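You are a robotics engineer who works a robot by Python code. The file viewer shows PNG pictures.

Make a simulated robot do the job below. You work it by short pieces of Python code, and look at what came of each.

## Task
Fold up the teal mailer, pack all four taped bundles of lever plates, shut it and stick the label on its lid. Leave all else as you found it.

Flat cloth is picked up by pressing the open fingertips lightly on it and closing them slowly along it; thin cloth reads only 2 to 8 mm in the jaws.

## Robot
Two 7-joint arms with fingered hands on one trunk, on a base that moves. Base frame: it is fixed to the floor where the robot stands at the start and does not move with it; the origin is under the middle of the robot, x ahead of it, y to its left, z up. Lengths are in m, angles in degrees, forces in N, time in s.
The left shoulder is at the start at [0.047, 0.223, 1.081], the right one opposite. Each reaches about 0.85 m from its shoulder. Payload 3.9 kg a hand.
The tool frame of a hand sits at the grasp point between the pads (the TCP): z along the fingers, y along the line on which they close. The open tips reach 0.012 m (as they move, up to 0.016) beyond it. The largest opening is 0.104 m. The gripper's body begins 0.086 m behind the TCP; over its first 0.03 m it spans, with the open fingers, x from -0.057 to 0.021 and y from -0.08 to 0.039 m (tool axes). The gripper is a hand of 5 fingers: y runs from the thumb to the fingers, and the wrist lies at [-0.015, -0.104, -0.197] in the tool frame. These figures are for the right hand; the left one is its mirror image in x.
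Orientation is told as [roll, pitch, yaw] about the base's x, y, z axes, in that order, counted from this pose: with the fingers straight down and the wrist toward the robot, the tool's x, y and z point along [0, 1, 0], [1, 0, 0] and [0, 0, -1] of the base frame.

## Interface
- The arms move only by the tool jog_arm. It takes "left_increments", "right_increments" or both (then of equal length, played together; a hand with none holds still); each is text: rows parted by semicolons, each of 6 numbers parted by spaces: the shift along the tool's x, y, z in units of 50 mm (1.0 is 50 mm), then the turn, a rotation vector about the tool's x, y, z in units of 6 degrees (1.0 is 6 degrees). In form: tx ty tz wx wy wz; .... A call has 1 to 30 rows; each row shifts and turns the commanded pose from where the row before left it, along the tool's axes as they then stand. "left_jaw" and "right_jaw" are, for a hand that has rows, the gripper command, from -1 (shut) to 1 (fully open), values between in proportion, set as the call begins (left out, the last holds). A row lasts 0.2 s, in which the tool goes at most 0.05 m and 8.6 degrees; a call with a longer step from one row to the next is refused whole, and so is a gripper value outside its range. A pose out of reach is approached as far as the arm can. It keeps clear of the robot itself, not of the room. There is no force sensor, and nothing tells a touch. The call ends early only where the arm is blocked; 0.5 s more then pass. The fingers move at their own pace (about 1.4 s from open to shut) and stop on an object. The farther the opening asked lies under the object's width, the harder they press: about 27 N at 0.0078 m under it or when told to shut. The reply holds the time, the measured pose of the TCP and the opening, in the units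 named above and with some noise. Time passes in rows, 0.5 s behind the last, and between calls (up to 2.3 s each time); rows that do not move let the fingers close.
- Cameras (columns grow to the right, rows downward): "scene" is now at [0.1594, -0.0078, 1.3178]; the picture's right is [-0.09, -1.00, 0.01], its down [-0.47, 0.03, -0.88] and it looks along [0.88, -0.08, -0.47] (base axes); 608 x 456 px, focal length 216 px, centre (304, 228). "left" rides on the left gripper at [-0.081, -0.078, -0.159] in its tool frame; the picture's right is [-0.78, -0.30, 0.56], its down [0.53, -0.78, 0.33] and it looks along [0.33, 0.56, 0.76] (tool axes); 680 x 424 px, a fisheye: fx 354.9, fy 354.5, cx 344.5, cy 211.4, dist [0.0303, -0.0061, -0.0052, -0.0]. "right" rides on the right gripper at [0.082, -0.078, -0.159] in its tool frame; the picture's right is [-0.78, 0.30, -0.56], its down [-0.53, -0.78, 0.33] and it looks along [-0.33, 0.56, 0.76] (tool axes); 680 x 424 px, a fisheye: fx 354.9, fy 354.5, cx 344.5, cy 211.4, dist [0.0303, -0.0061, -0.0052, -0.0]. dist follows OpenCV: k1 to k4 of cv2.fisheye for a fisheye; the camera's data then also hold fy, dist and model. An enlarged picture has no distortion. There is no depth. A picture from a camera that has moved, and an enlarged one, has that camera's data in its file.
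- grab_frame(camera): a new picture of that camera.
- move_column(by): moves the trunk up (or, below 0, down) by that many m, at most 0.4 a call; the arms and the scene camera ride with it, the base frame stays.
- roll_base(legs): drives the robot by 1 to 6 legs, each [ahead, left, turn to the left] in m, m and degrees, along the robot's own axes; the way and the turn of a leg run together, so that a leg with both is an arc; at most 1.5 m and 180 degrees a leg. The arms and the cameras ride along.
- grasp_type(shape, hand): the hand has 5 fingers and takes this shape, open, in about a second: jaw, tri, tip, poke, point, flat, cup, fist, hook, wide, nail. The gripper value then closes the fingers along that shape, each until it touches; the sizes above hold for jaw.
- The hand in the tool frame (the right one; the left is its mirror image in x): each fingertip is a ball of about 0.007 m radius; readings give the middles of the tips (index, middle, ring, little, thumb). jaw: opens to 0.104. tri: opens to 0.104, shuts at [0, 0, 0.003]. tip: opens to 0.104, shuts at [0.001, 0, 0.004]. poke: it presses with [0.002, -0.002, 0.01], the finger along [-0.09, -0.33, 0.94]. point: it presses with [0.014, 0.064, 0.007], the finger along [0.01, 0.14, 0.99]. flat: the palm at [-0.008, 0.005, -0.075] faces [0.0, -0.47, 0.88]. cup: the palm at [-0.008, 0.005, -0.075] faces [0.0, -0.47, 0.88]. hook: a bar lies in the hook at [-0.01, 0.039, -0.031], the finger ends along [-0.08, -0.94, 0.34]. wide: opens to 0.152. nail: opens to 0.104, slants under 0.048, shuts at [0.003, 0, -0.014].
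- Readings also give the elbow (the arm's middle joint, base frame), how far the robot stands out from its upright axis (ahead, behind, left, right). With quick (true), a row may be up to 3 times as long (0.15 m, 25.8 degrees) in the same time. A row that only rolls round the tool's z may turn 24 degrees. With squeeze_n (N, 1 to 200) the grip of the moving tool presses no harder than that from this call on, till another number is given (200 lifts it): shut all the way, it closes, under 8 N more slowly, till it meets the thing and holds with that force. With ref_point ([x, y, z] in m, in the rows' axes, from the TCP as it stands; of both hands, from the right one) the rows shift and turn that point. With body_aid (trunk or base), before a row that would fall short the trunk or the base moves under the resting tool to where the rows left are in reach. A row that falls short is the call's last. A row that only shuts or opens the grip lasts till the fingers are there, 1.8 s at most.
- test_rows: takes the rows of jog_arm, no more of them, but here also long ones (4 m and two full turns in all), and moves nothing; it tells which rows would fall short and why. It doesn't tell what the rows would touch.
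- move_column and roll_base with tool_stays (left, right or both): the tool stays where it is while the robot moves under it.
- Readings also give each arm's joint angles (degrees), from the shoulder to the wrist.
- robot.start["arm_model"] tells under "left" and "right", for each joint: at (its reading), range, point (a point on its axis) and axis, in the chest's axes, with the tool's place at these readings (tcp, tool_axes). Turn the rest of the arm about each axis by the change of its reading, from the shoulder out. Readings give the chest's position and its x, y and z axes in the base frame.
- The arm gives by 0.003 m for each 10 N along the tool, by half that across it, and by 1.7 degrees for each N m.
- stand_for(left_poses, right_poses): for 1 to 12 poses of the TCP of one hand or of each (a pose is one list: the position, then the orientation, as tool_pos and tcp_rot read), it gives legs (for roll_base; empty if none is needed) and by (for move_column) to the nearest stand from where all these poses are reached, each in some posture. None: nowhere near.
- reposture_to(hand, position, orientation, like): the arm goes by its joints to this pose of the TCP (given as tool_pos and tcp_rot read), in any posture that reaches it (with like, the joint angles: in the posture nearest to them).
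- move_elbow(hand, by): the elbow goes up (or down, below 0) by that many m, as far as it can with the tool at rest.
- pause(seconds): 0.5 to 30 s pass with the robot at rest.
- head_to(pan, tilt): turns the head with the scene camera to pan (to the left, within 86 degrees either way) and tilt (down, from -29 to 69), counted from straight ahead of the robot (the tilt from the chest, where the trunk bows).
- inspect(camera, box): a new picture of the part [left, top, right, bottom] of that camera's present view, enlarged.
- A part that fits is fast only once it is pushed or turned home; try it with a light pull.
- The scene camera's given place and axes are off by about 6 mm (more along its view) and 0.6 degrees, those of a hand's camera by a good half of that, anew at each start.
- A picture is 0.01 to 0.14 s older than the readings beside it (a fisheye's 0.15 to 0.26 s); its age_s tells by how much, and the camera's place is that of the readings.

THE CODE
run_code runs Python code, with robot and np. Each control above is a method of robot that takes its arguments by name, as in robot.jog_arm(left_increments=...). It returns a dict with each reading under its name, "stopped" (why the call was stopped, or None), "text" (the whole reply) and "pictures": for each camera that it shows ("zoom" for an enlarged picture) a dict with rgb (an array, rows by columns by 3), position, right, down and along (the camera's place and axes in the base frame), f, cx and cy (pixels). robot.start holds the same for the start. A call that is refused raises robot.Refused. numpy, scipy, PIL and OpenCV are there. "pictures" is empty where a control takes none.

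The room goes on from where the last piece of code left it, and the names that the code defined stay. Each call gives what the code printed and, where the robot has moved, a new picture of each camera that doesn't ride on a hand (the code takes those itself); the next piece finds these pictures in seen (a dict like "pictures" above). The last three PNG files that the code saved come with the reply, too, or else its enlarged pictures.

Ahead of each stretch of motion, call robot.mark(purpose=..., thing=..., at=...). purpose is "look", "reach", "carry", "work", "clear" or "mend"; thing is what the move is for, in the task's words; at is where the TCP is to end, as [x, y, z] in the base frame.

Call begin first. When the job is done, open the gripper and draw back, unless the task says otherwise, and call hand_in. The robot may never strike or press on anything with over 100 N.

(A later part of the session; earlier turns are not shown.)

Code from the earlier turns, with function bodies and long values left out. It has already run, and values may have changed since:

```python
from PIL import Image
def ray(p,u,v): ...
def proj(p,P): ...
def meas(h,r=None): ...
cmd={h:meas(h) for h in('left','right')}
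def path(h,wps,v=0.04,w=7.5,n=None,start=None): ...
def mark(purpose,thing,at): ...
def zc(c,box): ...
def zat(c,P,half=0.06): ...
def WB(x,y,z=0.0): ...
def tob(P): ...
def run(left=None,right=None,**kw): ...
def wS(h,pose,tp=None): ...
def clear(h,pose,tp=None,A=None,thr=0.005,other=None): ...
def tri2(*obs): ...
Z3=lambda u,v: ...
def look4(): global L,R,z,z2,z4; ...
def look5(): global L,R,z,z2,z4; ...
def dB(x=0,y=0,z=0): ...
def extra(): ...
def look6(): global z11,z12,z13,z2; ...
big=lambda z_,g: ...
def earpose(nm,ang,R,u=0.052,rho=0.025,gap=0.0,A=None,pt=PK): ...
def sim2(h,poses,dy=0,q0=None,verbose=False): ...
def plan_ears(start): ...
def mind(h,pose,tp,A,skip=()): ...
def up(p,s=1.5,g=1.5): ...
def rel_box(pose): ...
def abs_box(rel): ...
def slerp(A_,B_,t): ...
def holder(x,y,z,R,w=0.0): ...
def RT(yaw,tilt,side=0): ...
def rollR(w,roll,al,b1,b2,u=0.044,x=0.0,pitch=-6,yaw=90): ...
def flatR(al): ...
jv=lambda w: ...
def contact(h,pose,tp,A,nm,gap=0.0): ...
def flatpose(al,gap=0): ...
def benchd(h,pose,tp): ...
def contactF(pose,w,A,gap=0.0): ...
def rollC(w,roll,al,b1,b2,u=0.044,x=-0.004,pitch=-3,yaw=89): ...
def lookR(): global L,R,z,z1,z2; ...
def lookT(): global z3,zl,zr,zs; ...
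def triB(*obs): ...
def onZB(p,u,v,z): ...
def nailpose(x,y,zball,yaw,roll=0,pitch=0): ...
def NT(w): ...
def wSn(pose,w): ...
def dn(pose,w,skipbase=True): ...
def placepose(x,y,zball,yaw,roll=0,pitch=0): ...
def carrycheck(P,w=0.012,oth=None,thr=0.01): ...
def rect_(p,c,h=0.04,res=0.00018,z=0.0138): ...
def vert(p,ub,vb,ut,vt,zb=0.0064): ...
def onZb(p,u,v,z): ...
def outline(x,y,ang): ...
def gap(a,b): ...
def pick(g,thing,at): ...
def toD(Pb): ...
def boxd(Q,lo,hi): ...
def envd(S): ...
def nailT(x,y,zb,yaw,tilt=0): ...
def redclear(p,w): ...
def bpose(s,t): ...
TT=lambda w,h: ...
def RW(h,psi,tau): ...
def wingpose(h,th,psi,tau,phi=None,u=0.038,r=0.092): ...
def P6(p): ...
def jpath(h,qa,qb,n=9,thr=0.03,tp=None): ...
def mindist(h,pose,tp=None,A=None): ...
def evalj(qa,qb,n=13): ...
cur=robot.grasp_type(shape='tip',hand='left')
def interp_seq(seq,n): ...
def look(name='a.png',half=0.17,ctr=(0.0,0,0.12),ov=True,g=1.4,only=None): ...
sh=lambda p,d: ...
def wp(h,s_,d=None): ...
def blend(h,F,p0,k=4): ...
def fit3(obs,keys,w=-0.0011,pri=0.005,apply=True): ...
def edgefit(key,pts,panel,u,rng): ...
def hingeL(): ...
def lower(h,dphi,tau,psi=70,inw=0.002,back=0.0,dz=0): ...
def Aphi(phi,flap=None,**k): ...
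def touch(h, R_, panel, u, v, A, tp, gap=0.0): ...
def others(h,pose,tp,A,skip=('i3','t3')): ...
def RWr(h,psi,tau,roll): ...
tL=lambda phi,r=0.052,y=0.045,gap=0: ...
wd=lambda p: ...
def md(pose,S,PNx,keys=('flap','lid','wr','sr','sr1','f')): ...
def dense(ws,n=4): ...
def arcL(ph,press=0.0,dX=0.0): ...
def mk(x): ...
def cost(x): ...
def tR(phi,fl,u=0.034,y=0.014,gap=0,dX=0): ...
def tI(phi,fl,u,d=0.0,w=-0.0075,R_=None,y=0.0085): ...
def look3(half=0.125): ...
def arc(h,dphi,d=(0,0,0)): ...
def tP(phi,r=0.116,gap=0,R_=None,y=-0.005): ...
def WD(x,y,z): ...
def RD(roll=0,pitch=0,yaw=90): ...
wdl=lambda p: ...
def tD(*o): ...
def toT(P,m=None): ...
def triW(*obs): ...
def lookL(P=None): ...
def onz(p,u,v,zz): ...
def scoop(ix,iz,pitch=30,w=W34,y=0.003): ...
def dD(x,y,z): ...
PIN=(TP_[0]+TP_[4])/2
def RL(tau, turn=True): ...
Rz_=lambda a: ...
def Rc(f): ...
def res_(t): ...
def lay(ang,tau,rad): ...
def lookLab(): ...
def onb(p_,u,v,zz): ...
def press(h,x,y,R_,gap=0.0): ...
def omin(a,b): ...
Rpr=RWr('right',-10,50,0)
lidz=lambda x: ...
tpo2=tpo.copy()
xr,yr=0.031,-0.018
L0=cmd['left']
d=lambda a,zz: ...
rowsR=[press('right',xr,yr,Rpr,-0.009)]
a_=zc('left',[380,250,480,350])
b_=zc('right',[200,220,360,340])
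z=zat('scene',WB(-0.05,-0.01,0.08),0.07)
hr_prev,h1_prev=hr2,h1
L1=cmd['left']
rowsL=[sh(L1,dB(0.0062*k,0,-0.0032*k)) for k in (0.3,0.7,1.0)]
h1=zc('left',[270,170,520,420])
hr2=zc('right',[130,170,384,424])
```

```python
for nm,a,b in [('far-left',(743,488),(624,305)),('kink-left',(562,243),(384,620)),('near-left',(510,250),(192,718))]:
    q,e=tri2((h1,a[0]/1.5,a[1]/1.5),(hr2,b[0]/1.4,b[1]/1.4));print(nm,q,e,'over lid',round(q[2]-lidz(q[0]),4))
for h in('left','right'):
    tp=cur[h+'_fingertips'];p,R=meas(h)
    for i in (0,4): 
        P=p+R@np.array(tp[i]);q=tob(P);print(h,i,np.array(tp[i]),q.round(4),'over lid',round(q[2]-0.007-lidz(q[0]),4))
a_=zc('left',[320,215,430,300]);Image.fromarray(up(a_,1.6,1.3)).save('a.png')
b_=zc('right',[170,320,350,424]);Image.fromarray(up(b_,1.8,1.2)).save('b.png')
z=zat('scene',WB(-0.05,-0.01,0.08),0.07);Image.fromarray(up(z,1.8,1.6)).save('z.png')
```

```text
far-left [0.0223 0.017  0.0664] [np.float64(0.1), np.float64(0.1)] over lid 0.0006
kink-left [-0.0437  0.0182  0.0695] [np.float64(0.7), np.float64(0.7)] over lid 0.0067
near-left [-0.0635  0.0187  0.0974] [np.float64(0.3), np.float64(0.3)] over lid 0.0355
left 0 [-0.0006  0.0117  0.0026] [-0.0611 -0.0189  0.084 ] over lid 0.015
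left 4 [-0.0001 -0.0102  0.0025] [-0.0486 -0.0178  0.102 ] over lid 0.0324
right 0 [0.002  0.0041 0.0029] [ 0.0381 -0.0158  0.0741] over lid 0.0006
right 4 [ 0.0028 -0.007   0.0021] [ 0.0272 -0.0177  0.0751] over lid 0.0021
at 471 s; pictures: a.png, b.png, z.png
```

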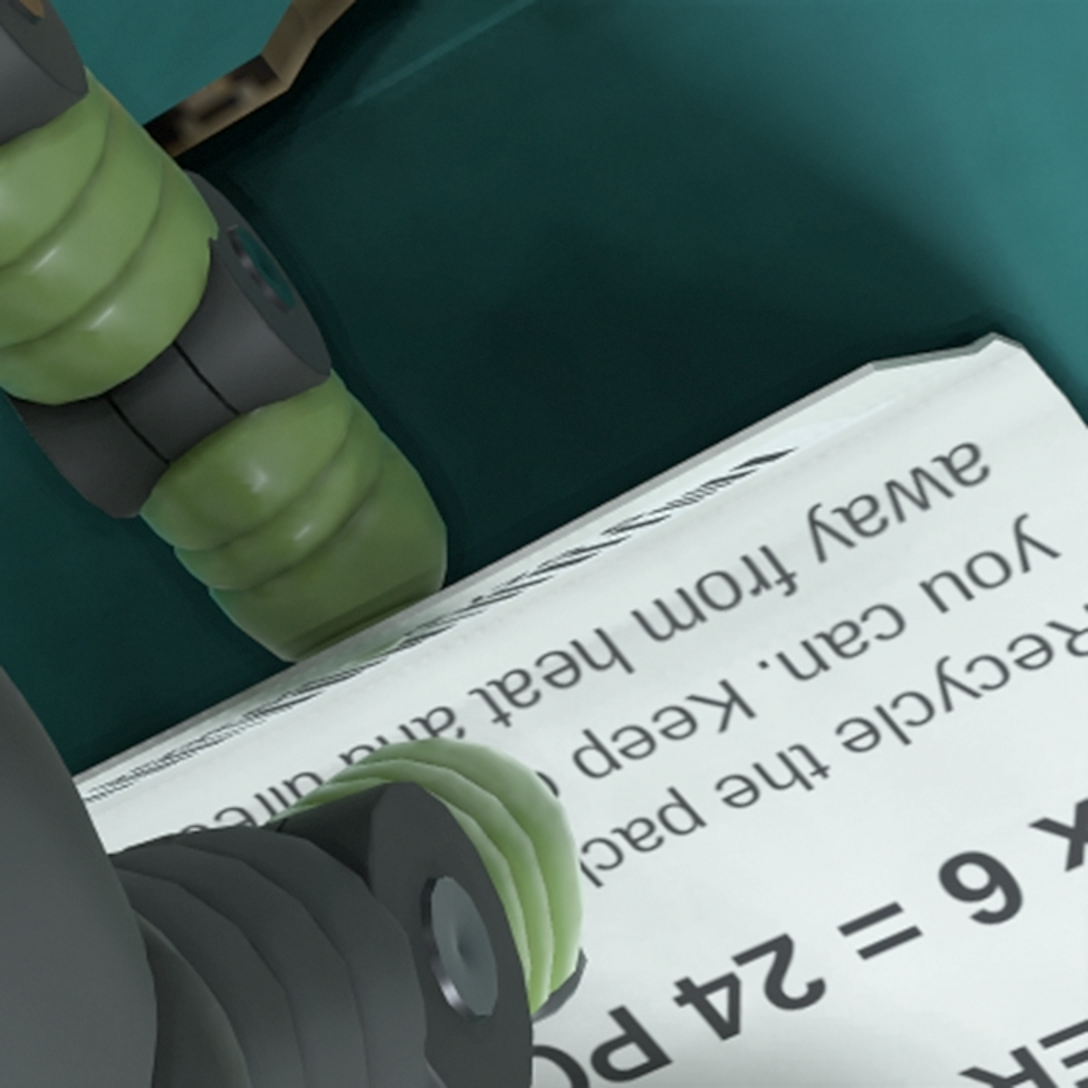

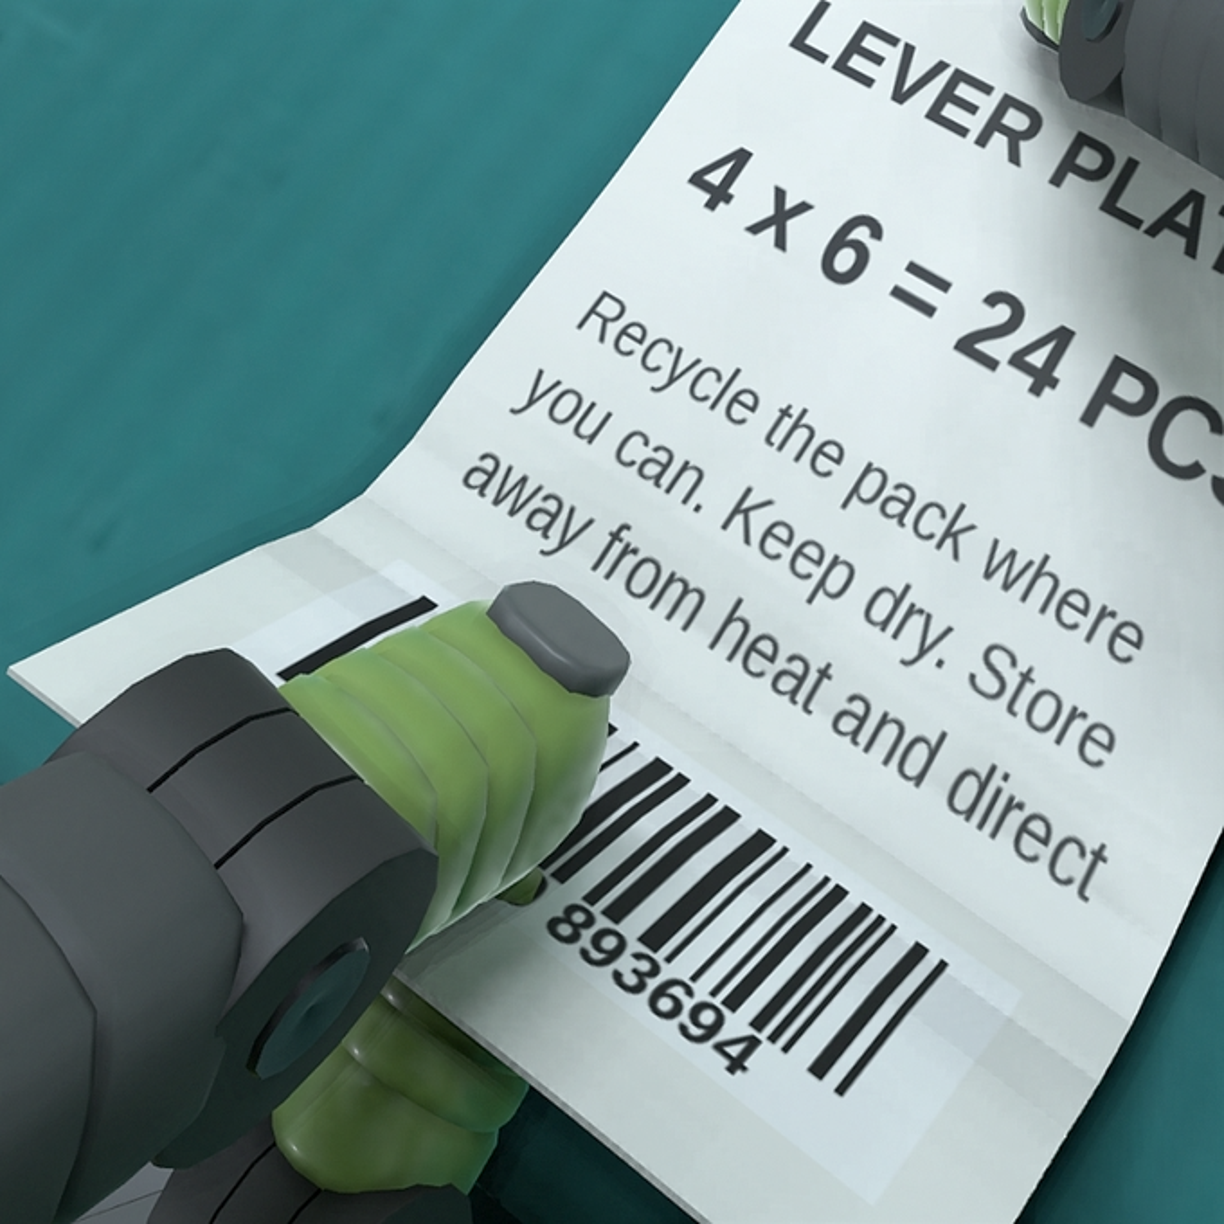

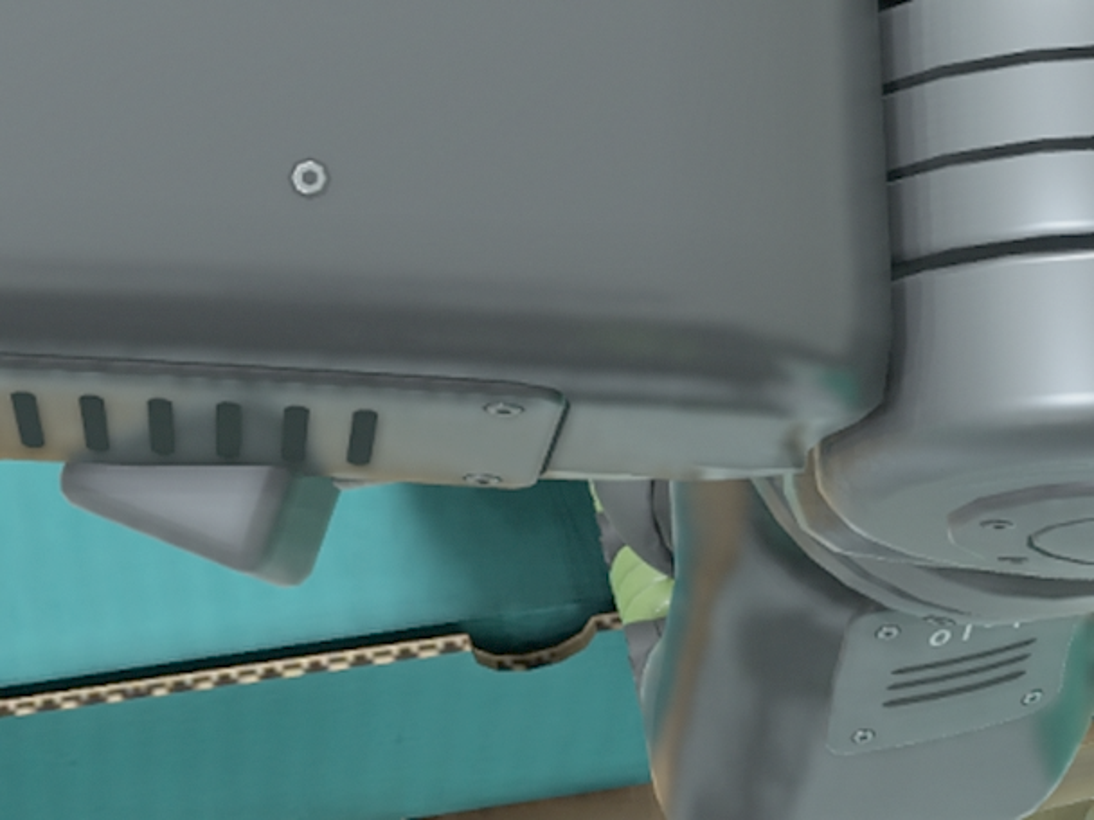

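```python
from PIL import ImageDraw
def ovl(p,lines,s=1.5,g=1.2,fn='a.png'):
    I=Image.fromarray(up(p,s,g));D=ImageDraw.Draw(I)
    for pts,c in lines:
        uv=[tuple(proj(p,WB(*q))[0]*s) for q in pts]
        D.line(uv,fill=c,width=1)
        for u,v in uv: D.ellipse([u-2,v-2,u+2,v+2],outline=c)
    I.save(fn)
flat=[(x,0.017+ (0.0223-x)*0.02,lidz(x)+0.0006) for x in np.linspace(0.0223,-0.044,7)]
rais=[(x,0.017+ (0.0223-x)*0.02,0.0664+(0.0223-x)*0.047) for x in np.linspace(0.0223,-0.044,7)]
a_=zc('left',[380,215,470,305]);ovl(a_,[(flat,'red'),(rais,'yellow')],1.5,1.2,'a.png')
b_=zc('right',[200,240,330,370]);ovl(b_,[(flat,'red'),(rais,'yellow')],1.5,1.2,'b.png')
```

```text
at 471 s; pictures: a.png, b.png
```

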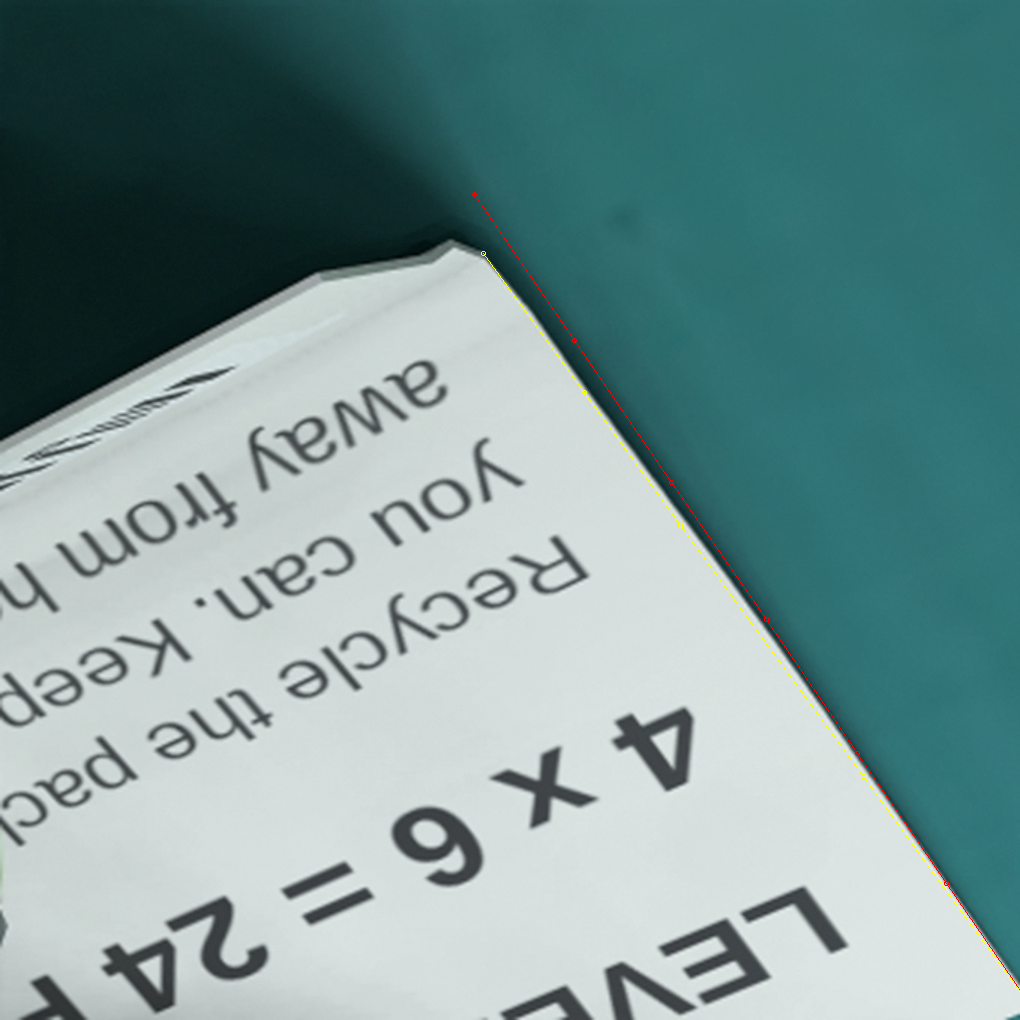

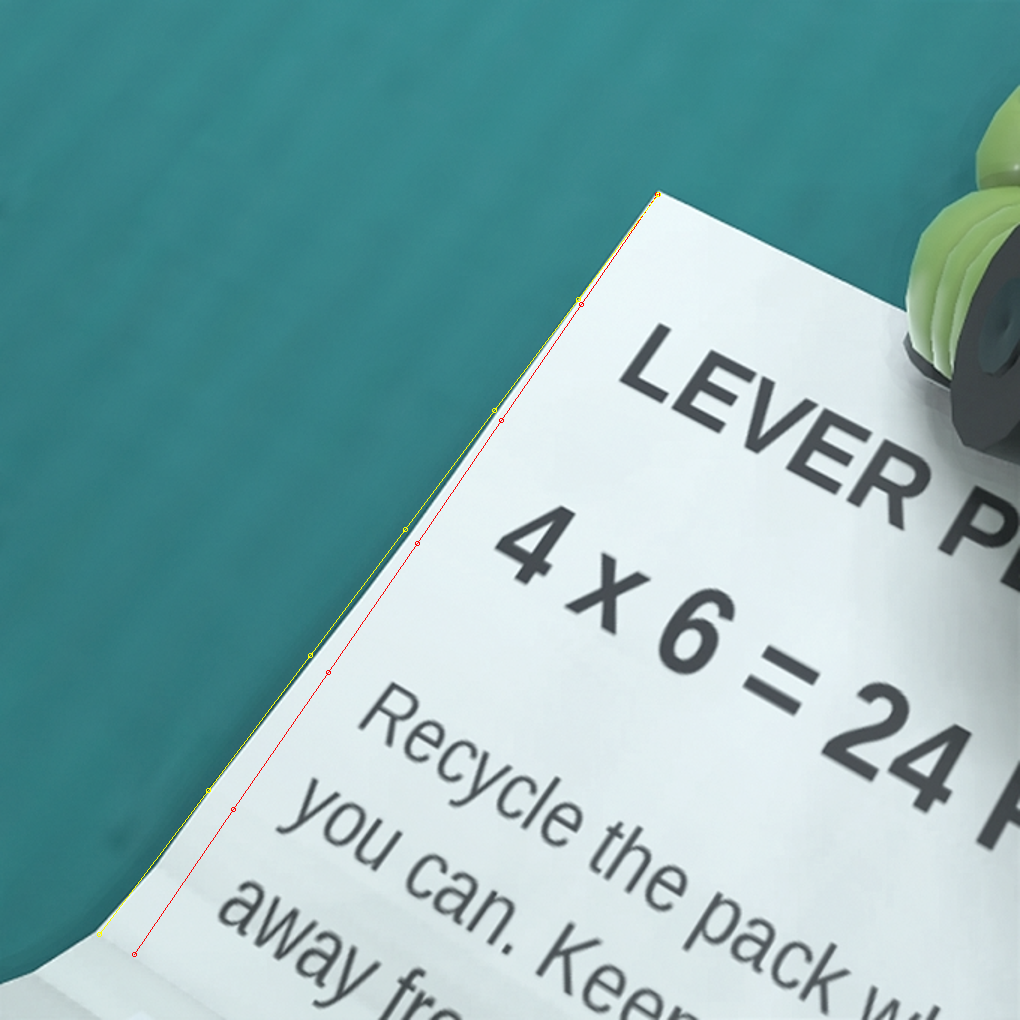

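```python
rowsR=[press('right',xr,yr,Rpr,g) for g in (-0.004,0.003,0.011,0.015)]
mark('mend','label',rowsR[-1][0])
run(right=rowsR)
h1=zc('left',[270,170,520,420]);Image.fromarray(up(h1,1.5,1.1)).save('a.png')
hr2=zc('right',[130,170,384,424]);Image.fromarray(up(hr2,1.4,1.2)).save('b.png')
```

```text
left B [-0.1473  0.1162  0.0955] err mm [ 1.1 -1.8 -1.8] deg 0.2 w 0.0123 q [76.3, -9.2, -92.8, 92.5, 56.6, -91.8, -74.9] elb [-0.18  0.41  0.3 ]
right B [-0.0597  0.1075  0.091 ] err mm [ 0.2 -0.7 -0.3] deg 0.3 w 0.0037 q [34.0, 50.7, -41.0, 105.7, 72.8, -46.5, 35.7] elb [-0.41 -0.19  0.21]
at 473 s; pictures: scene, a.png, b.png
```

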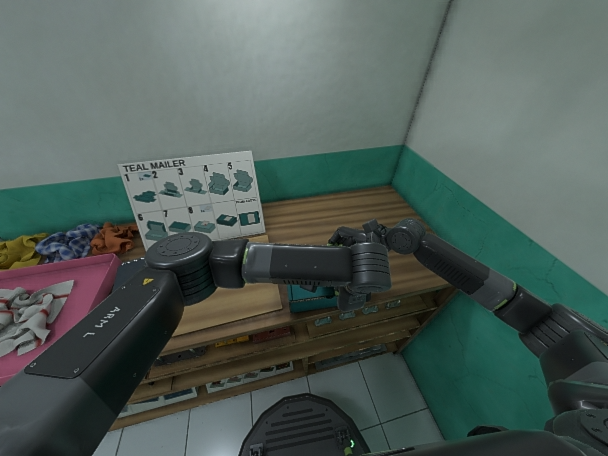

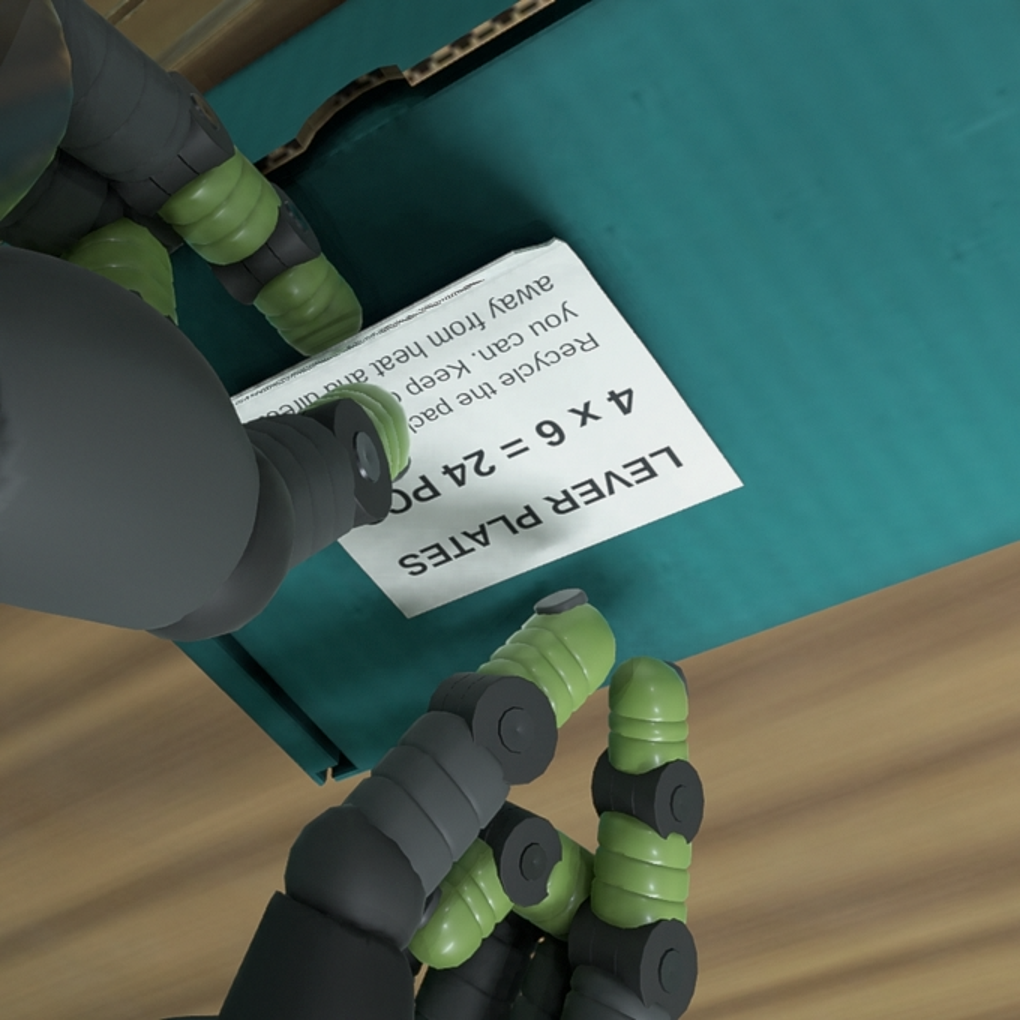

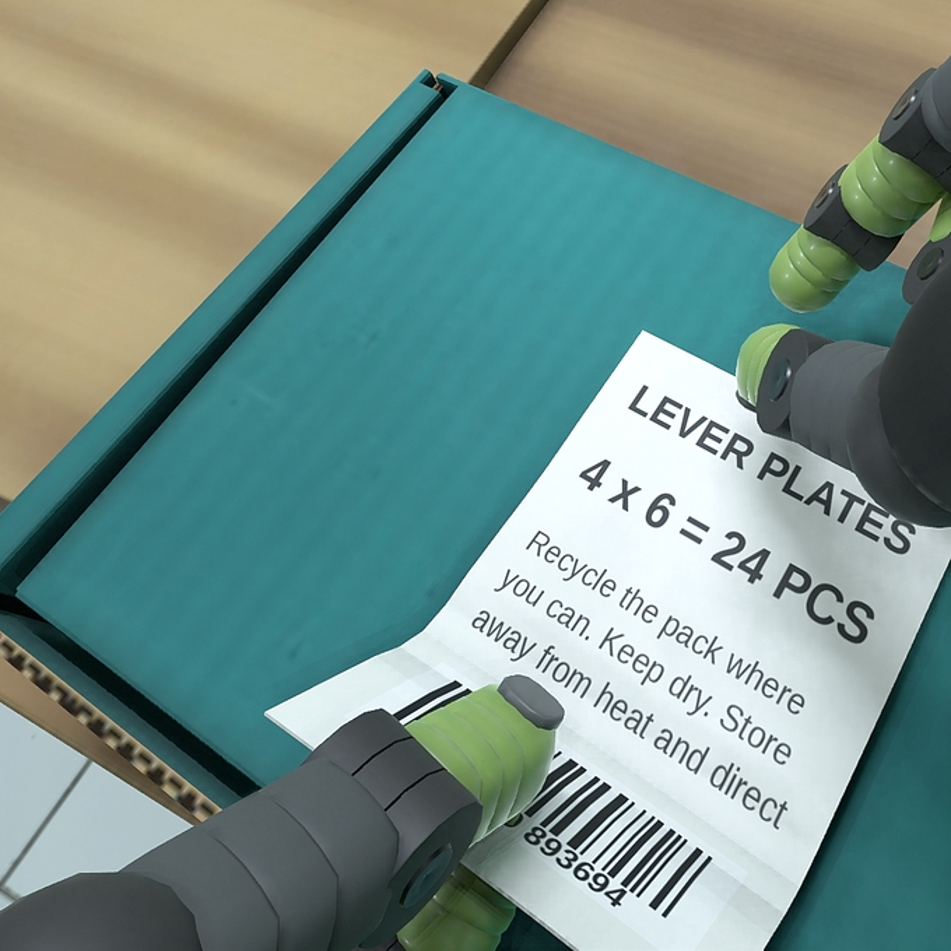

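```python
from scipy.ndimage import map_coordinates
def edge_pts(p,s,poly,n=40,half=14):
    g=p['rgb'][...,0].astype(float);out=[]
    for (a,b) in zip(poly[:-1],poly[1:]):
        a=np.array(a)/s;b=np.array(b)/s;t=(b-a)/np.linalg.norm(b-a);nrm=np.array([-t[1],t[0]])
        for f in np.linspace(0.04,0.96,n):
            c=a+(b-a)*f;ss=np.linspace(-half,half,113);q=c[None]+ss[:,None]*nrm[None]
            v=map_coordinates(g,[q[:,1],q[:,0]],order=1);dv=np.abs(np.gradient(v));i=dv.argmax()
            out.append(q[i])
    return np.array(out)
def onY(p,u,v,Yf):
    o,d=ray(p,u,v);ob=tob(o);db=tob(o+d)-ob;t=(Yf-ob[1])/db[1]
    for _ in range(3): q=ob+t*db
    return q
for nm,p,poly in [('before',hr_prev,[(623,309),(500,458),(135,781)]),('now',hr2,[(643,331),(424,631),(264,713)])]:
    e=edge_pts(p,1.4,poly,n=12);Q=np.array([onY(p,u,v,0.018) for u,v in e])
    print(nm);print(np.c_[Q[:,0]*1000,Q[:,2]*1000,(Q[:,2]-lidz(Q[:,0]))*1000].round(1).tolist())
```

```text
before
[[20.7, 64.7, -1.1], [17.3, 65.4, -0.2], [14.1, 65.9, 0.5], [10.9, 66.6, 1.3], [7.8, 67.2, 2.0], [4.8, 67.7, 2.7], [1.8, 68.4, 3.5], [-1.1, 68.9, 4.1], [-4.0, 69.2, 4.6], [-6.8, 69.8, 5.4], [-9.5, 70.2, 5.8], [-12.3, 70.9, 6.7], [-16.7, 72.6, 8.6], [-23.0, 75.8, 12.1], [-29.0, 78.6, 15.1], [-34.6, 81.4, 18.1], [-39.8, 83.9, 20.9], [-44.8, 86.5, 23.7], [-49.5, 88.9, 26.4], [-53.9, 91.3, 29.0], [-58.1, 93.5, 31.4], [-62.1, 95.6, 33.7], [-65.8, 97.7, 35.9], [-69.4, 99.5, 37.8]]
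now
[[21.5, 63.7, -2.1], [14.9, 64.3, -1.2], [8.5, 64.6, -0.6], [2.4, 65.1, 0.2], [-3.5, 65.0, 0.4], [-9.3, 65.3, 0.9], [-15.0, 66.0, 1.9], [-20.4, 66.9, 3.0], [-25.7, 67.6, 4.0], [-30.8, 68.3, 4.9], [-35.8, 68.5, 5.3], [-40.6, 69.7, 6.7], [-43.7, 71.3, 8.5], [-45.7, 73.6, 10.9], [-47.5, 76.2, 13.6], [-49.0, 79.6, 17.1], [-50.6, 82.2, 19.7], [-52.2, 84.8, 22.4], [-53.7, 87.2, 24.9], [-55.2, 89.6, 27.4], [-56.6, 91.8, 29.6], [-58.0, 94.1, 32.0], [-59.3, 96.3, 34.2], [-60.7, 98.3, 36.3]]
at 473 s; pictures: none, as the robot has not moved
```

```python
w_=[press('right',0.03,-0.06,Rpr,0.013),press('right',0.03,-0.078,Rpr,0.006)]
rowsR=path('right',w_,v=0.022)+[press('right',0.03,-0.078,Rpr,-0.002),press('right',0.03,-0.078,Rpr,-0.006)]
L2=cmd['left']
rowsL=[sh(L2,dB(-0.001,0,0.0005)),sh(L2,dB(-0.002,0,0.001))]
rowsR+= [rowsR[-1]]
print(len(rowsR))
mark('mend','label',rowsL[-1][0])
run(left=rowsL,right=rowsR,left_jaw=-1,squeeze_n=7)
h1=zc('left',[270,170,520,420]);Image.fromarray(up(h1,1.5,1.1)).save('a.png')
hr2=zc('right',[130,170,384,424]);Image.fromarray(up(hr2,1.4,1.2)).save('b.png')
print(cur['left_fingertips'], tob(meas('left')[0]+meas('left')[1]@PIN))
```

```text
7
left B [-0.15    0.1155  0.0973] err mm [ 0.4 -2.6 -1. ] deg 0.2 w 0.0044 q [76.3, -9.2, -92.8, 92.9, 56.6, -92.0, -74.5] elb [-0.18  0.41  0.3 ]
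right B [-0.0652  0.0457  0.0761] err mm [ 0.5 -2.7  5.8] deg 0.5 w 0.0042 q [29.3, 56.2, -37.0, 100.3, 86.3, -43.6, 20.4] elb [-0.44 -0.2   0.22]
[[-0.001, 0.0097, 0.0032], [0.009, -0.0035, -0.0584], [0.0255, -0.0049, -0.0649], [0.0354, -0.0062, -0.0698], [-0.0001, -0.002, 0.0022]] [-0.0554 -0.0191  0.0966]
at 475 s; pictures: scene, a.png, b.png
```

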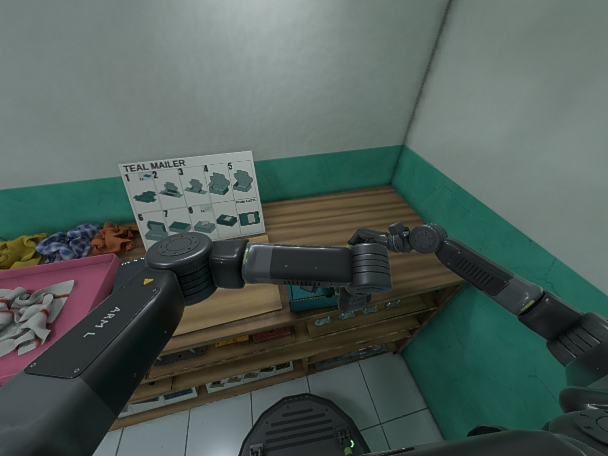

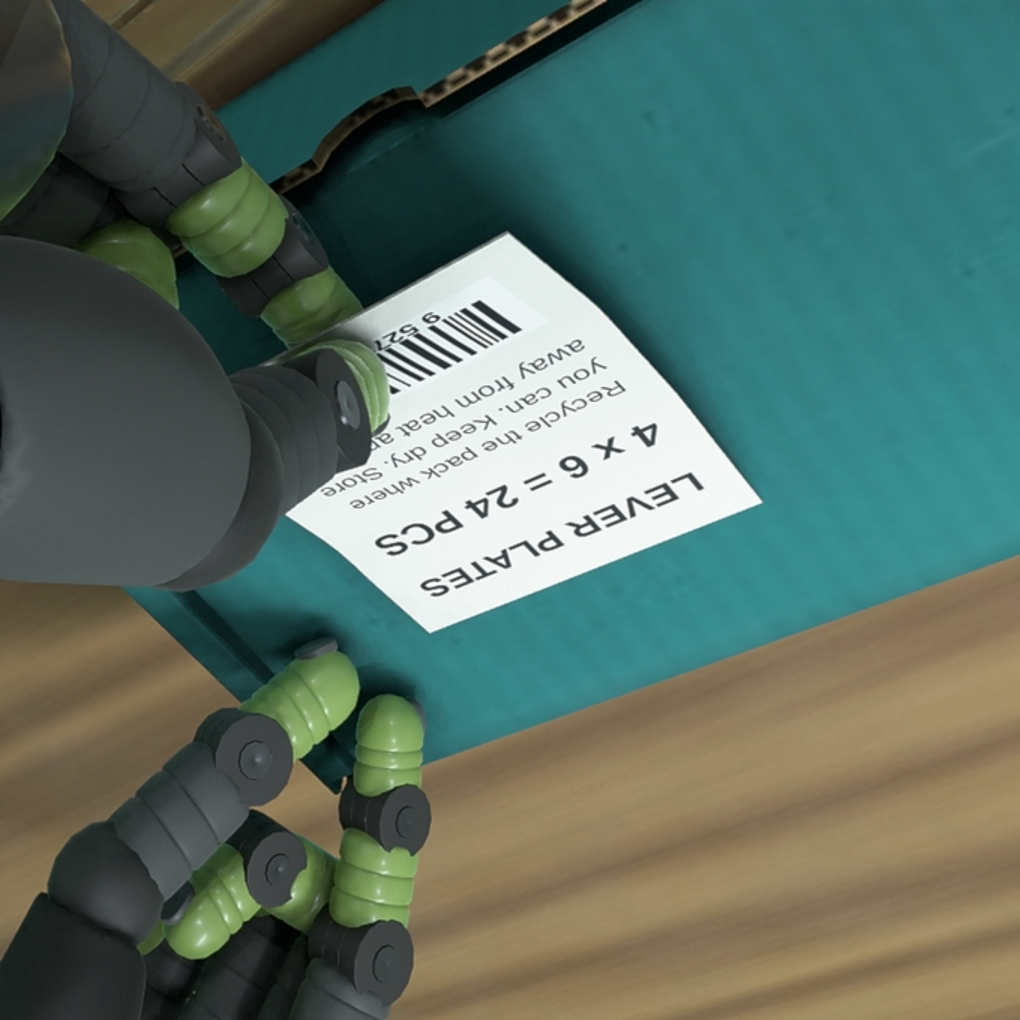

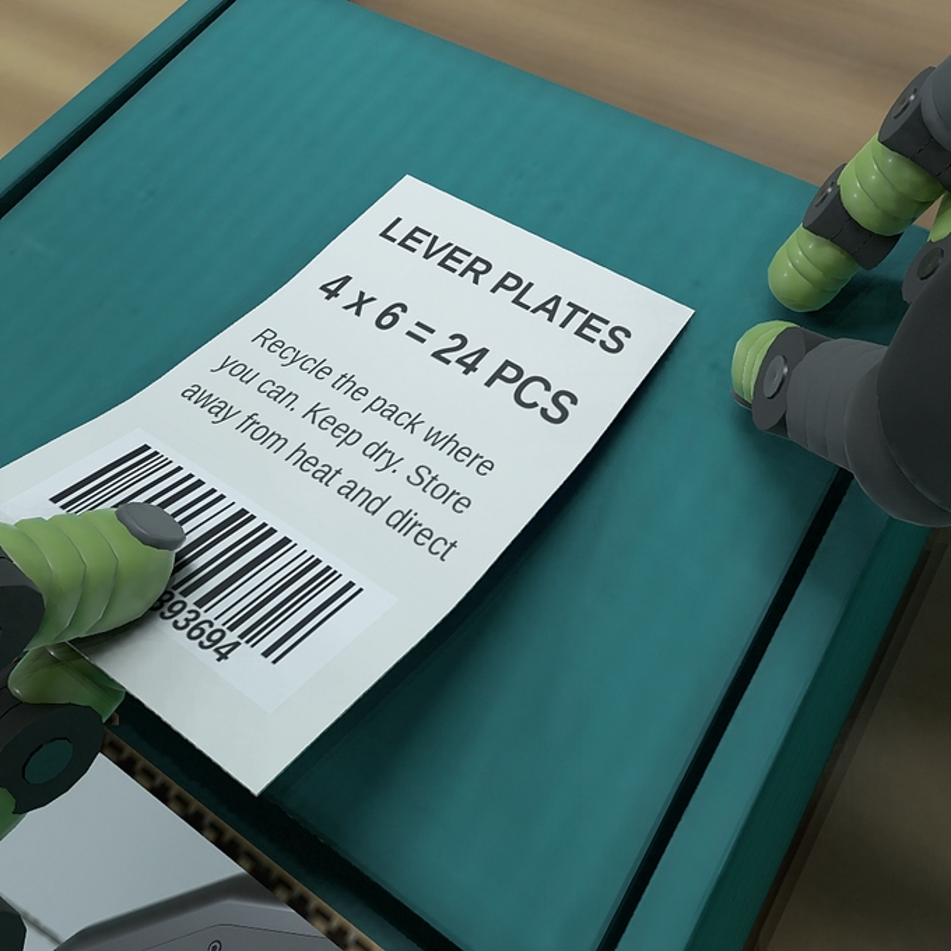

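```python
for nm,a,b in [('far-left',(762,503),(407,175)),('far-right',(430,632),(694,312)),('kink2-left',(594,304),(143,392))]:
    q,e=tri2((h1,a[0]/1.5,a[1]/1.5),(hr2,b[0]/1.4,b[1]/1.4));print(nm,q,e,'over lid',round(q[2]-lidz(q[0]),4))
e=edge_pts(hr2,1.4,[(407,175),(275,293),(143,392),(5,467)],n=6);Q=np.array([onY(hr2,u,v,0.0175) for u,v in e])
print(np.c_[Q[:,0]*1000,Q[:,2]*1000,(Q[:,2]-lidz(Q[:,0]))*1000].round(1).tolist())
b_=zc('right',[110,320,260,424]);Image.fromarray(up(b_,1.8,1.4)).save('b.png')
a_=zc('left',[310,215,400,290]);Image.fromarray(up(a_,1.6,1.3)).save('a.png')
```

```text
far-left [0.0271 0.0191 0.0644] [np.float64(0.4), np.float64(0.4)] over lid -0.0016
far-right [ 0.0268 -0.0568  0.0635] [np.float64(0.3), np.float64(0.3)] over lid -0.0025
kink2-left [-0.0371  0.0198  0.077 ] [np.float64(1.4), np.float64(1.4)] over lid 0.0139
[[25.1, 67.2, 1.3], [17.9, 68.5, 2.9], [11.1, 69.6, 4.3], [4.6, 70.7, 5.7], [-1.8, 71.3, 6.6], [-7.9, 72.5, 8.1], [-10.3, 73.2, 8.9], [-15.7, 74.8, 10.7], [-20.8, 76.3, 12.5], [-25.7, 78.0, 14.4], [-30.4, 79.4, 16.0], [-35.0, 80.9, 17.7], [-36.8, 81.7, 18.6], [-40.8, 83.6, 20.7], [-44.5, 85.7, 23.0], [-48.0, 88.0, 25.4], [-51.5, 90.0, 27.6], [-54.8, 91.9, 29.7]]
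at 475 s; pictures: b.png, a.png
```

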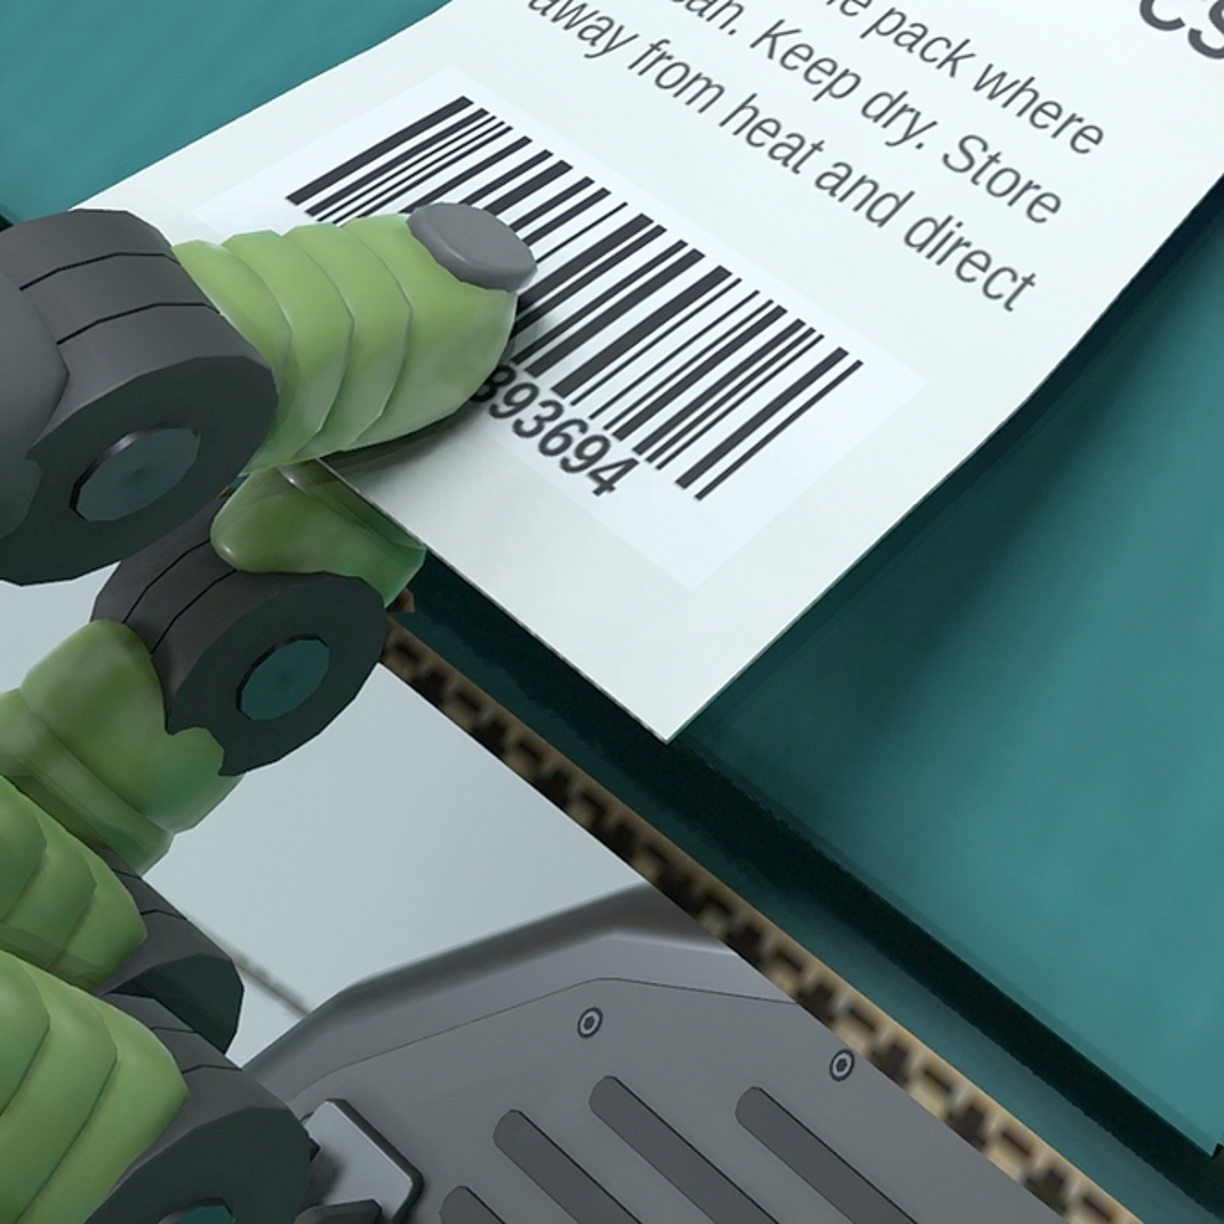

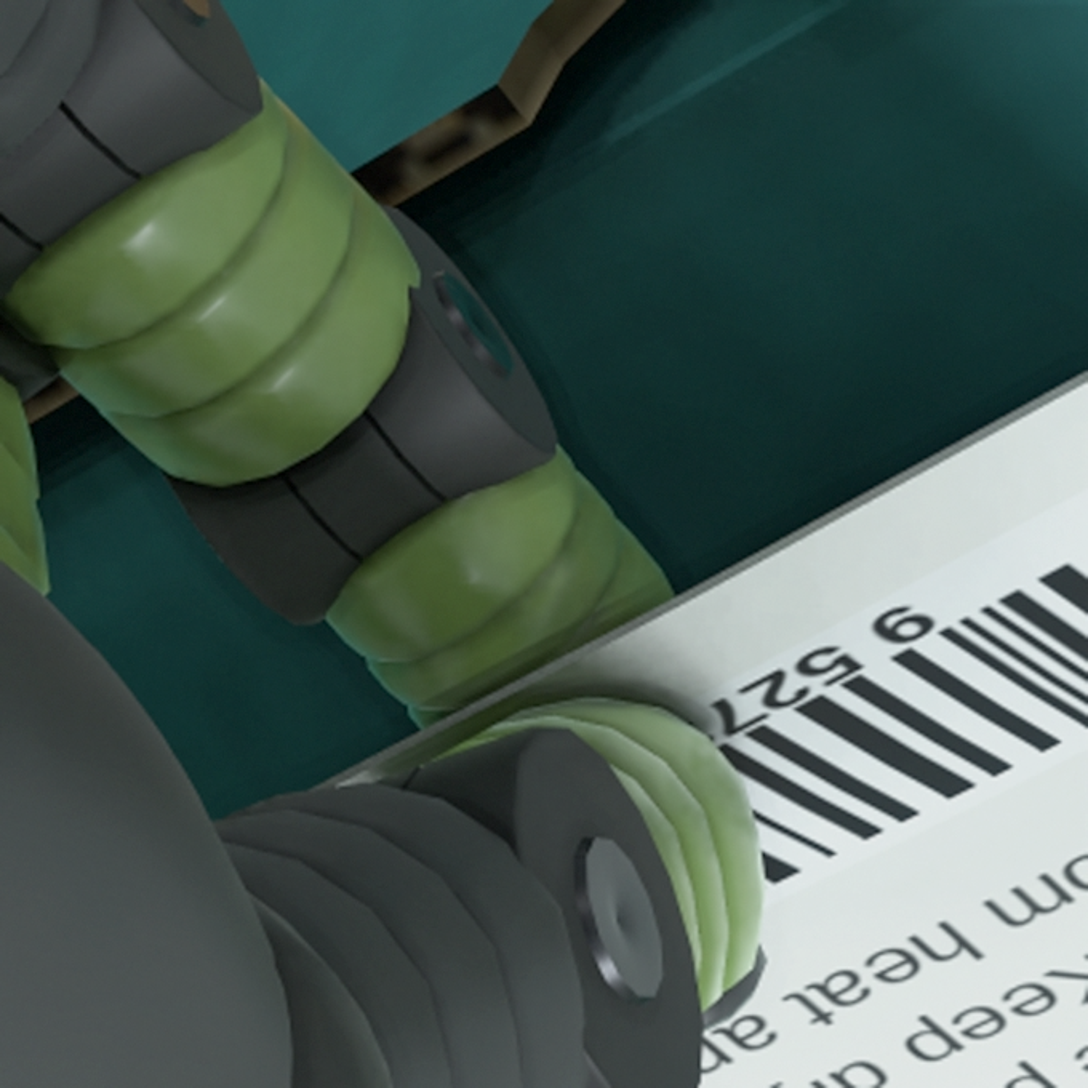

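```python
P0=cmd['left']
rel=[(0.003,0.007),(0.008,0.018),(0.017,0.026),(0.027,0.025),(0.028,0.016),(0.026,0.007),(0.0235,0.0),(0.0225,-0.003)]
rowsL=[sh(P0,dB(a,0,b)) for a,b in rel]
print([omin(wS('left',p),wS('right',cmd['right'])) for p in rowsL[2:5]],clear('left',rowsL[-1],thr=0.015))
mark('carry','label',rowsL[-1][0])
run(left=rowsL)
h1=zc('left',[270,170,520,420]);Image.fromarray(up(h1,1.5,1.1)).save('a.png')
hr2=zc('right',[130,170,384,424]);Image.fromarray(up(hr2,1.4,1.2)).save('b.png')
print(cur['left_fingertips'], tob(meas('left')[0]+meas('left')[1]@PIN))
```

```text
[(80, 'wrist', 'cam'), (74, 'wrist', 'cam'), (72, 'wrist', 'cam')] ['lid-i3 14']
left B [-0.1276  0.1147  0.0949] err mm [ 0.4 -1.6 -0.4] deg 0.2 w 0.0034 q [76.5, -8.8, -92.4, 89.1, 56.6, -90.0, -78.3] elb [-0.18  0.42  0.3 ]
right B [-0.0655  0.0462  0.0764] err mm [ 0.2 -2.2  6.1] deg 0.6 w 0.0043 q [29.3, 56.2, -37.0, 100.4, 86.3, -43.6, 20.6] elb [-0.44 -0.2   0.22]
[[-0.001, 0.0097, 0.0032], [0.0084, -0.0026, -0.059], [0.0255, -0.0049, -0.0649], [0.0377, -0.006, -0.0707], [-0.0001, -0.002, 0.0022]] [-0.033  -0.0181  0.0942]
at 477 s; pictures: scene, a.png, b.png
```

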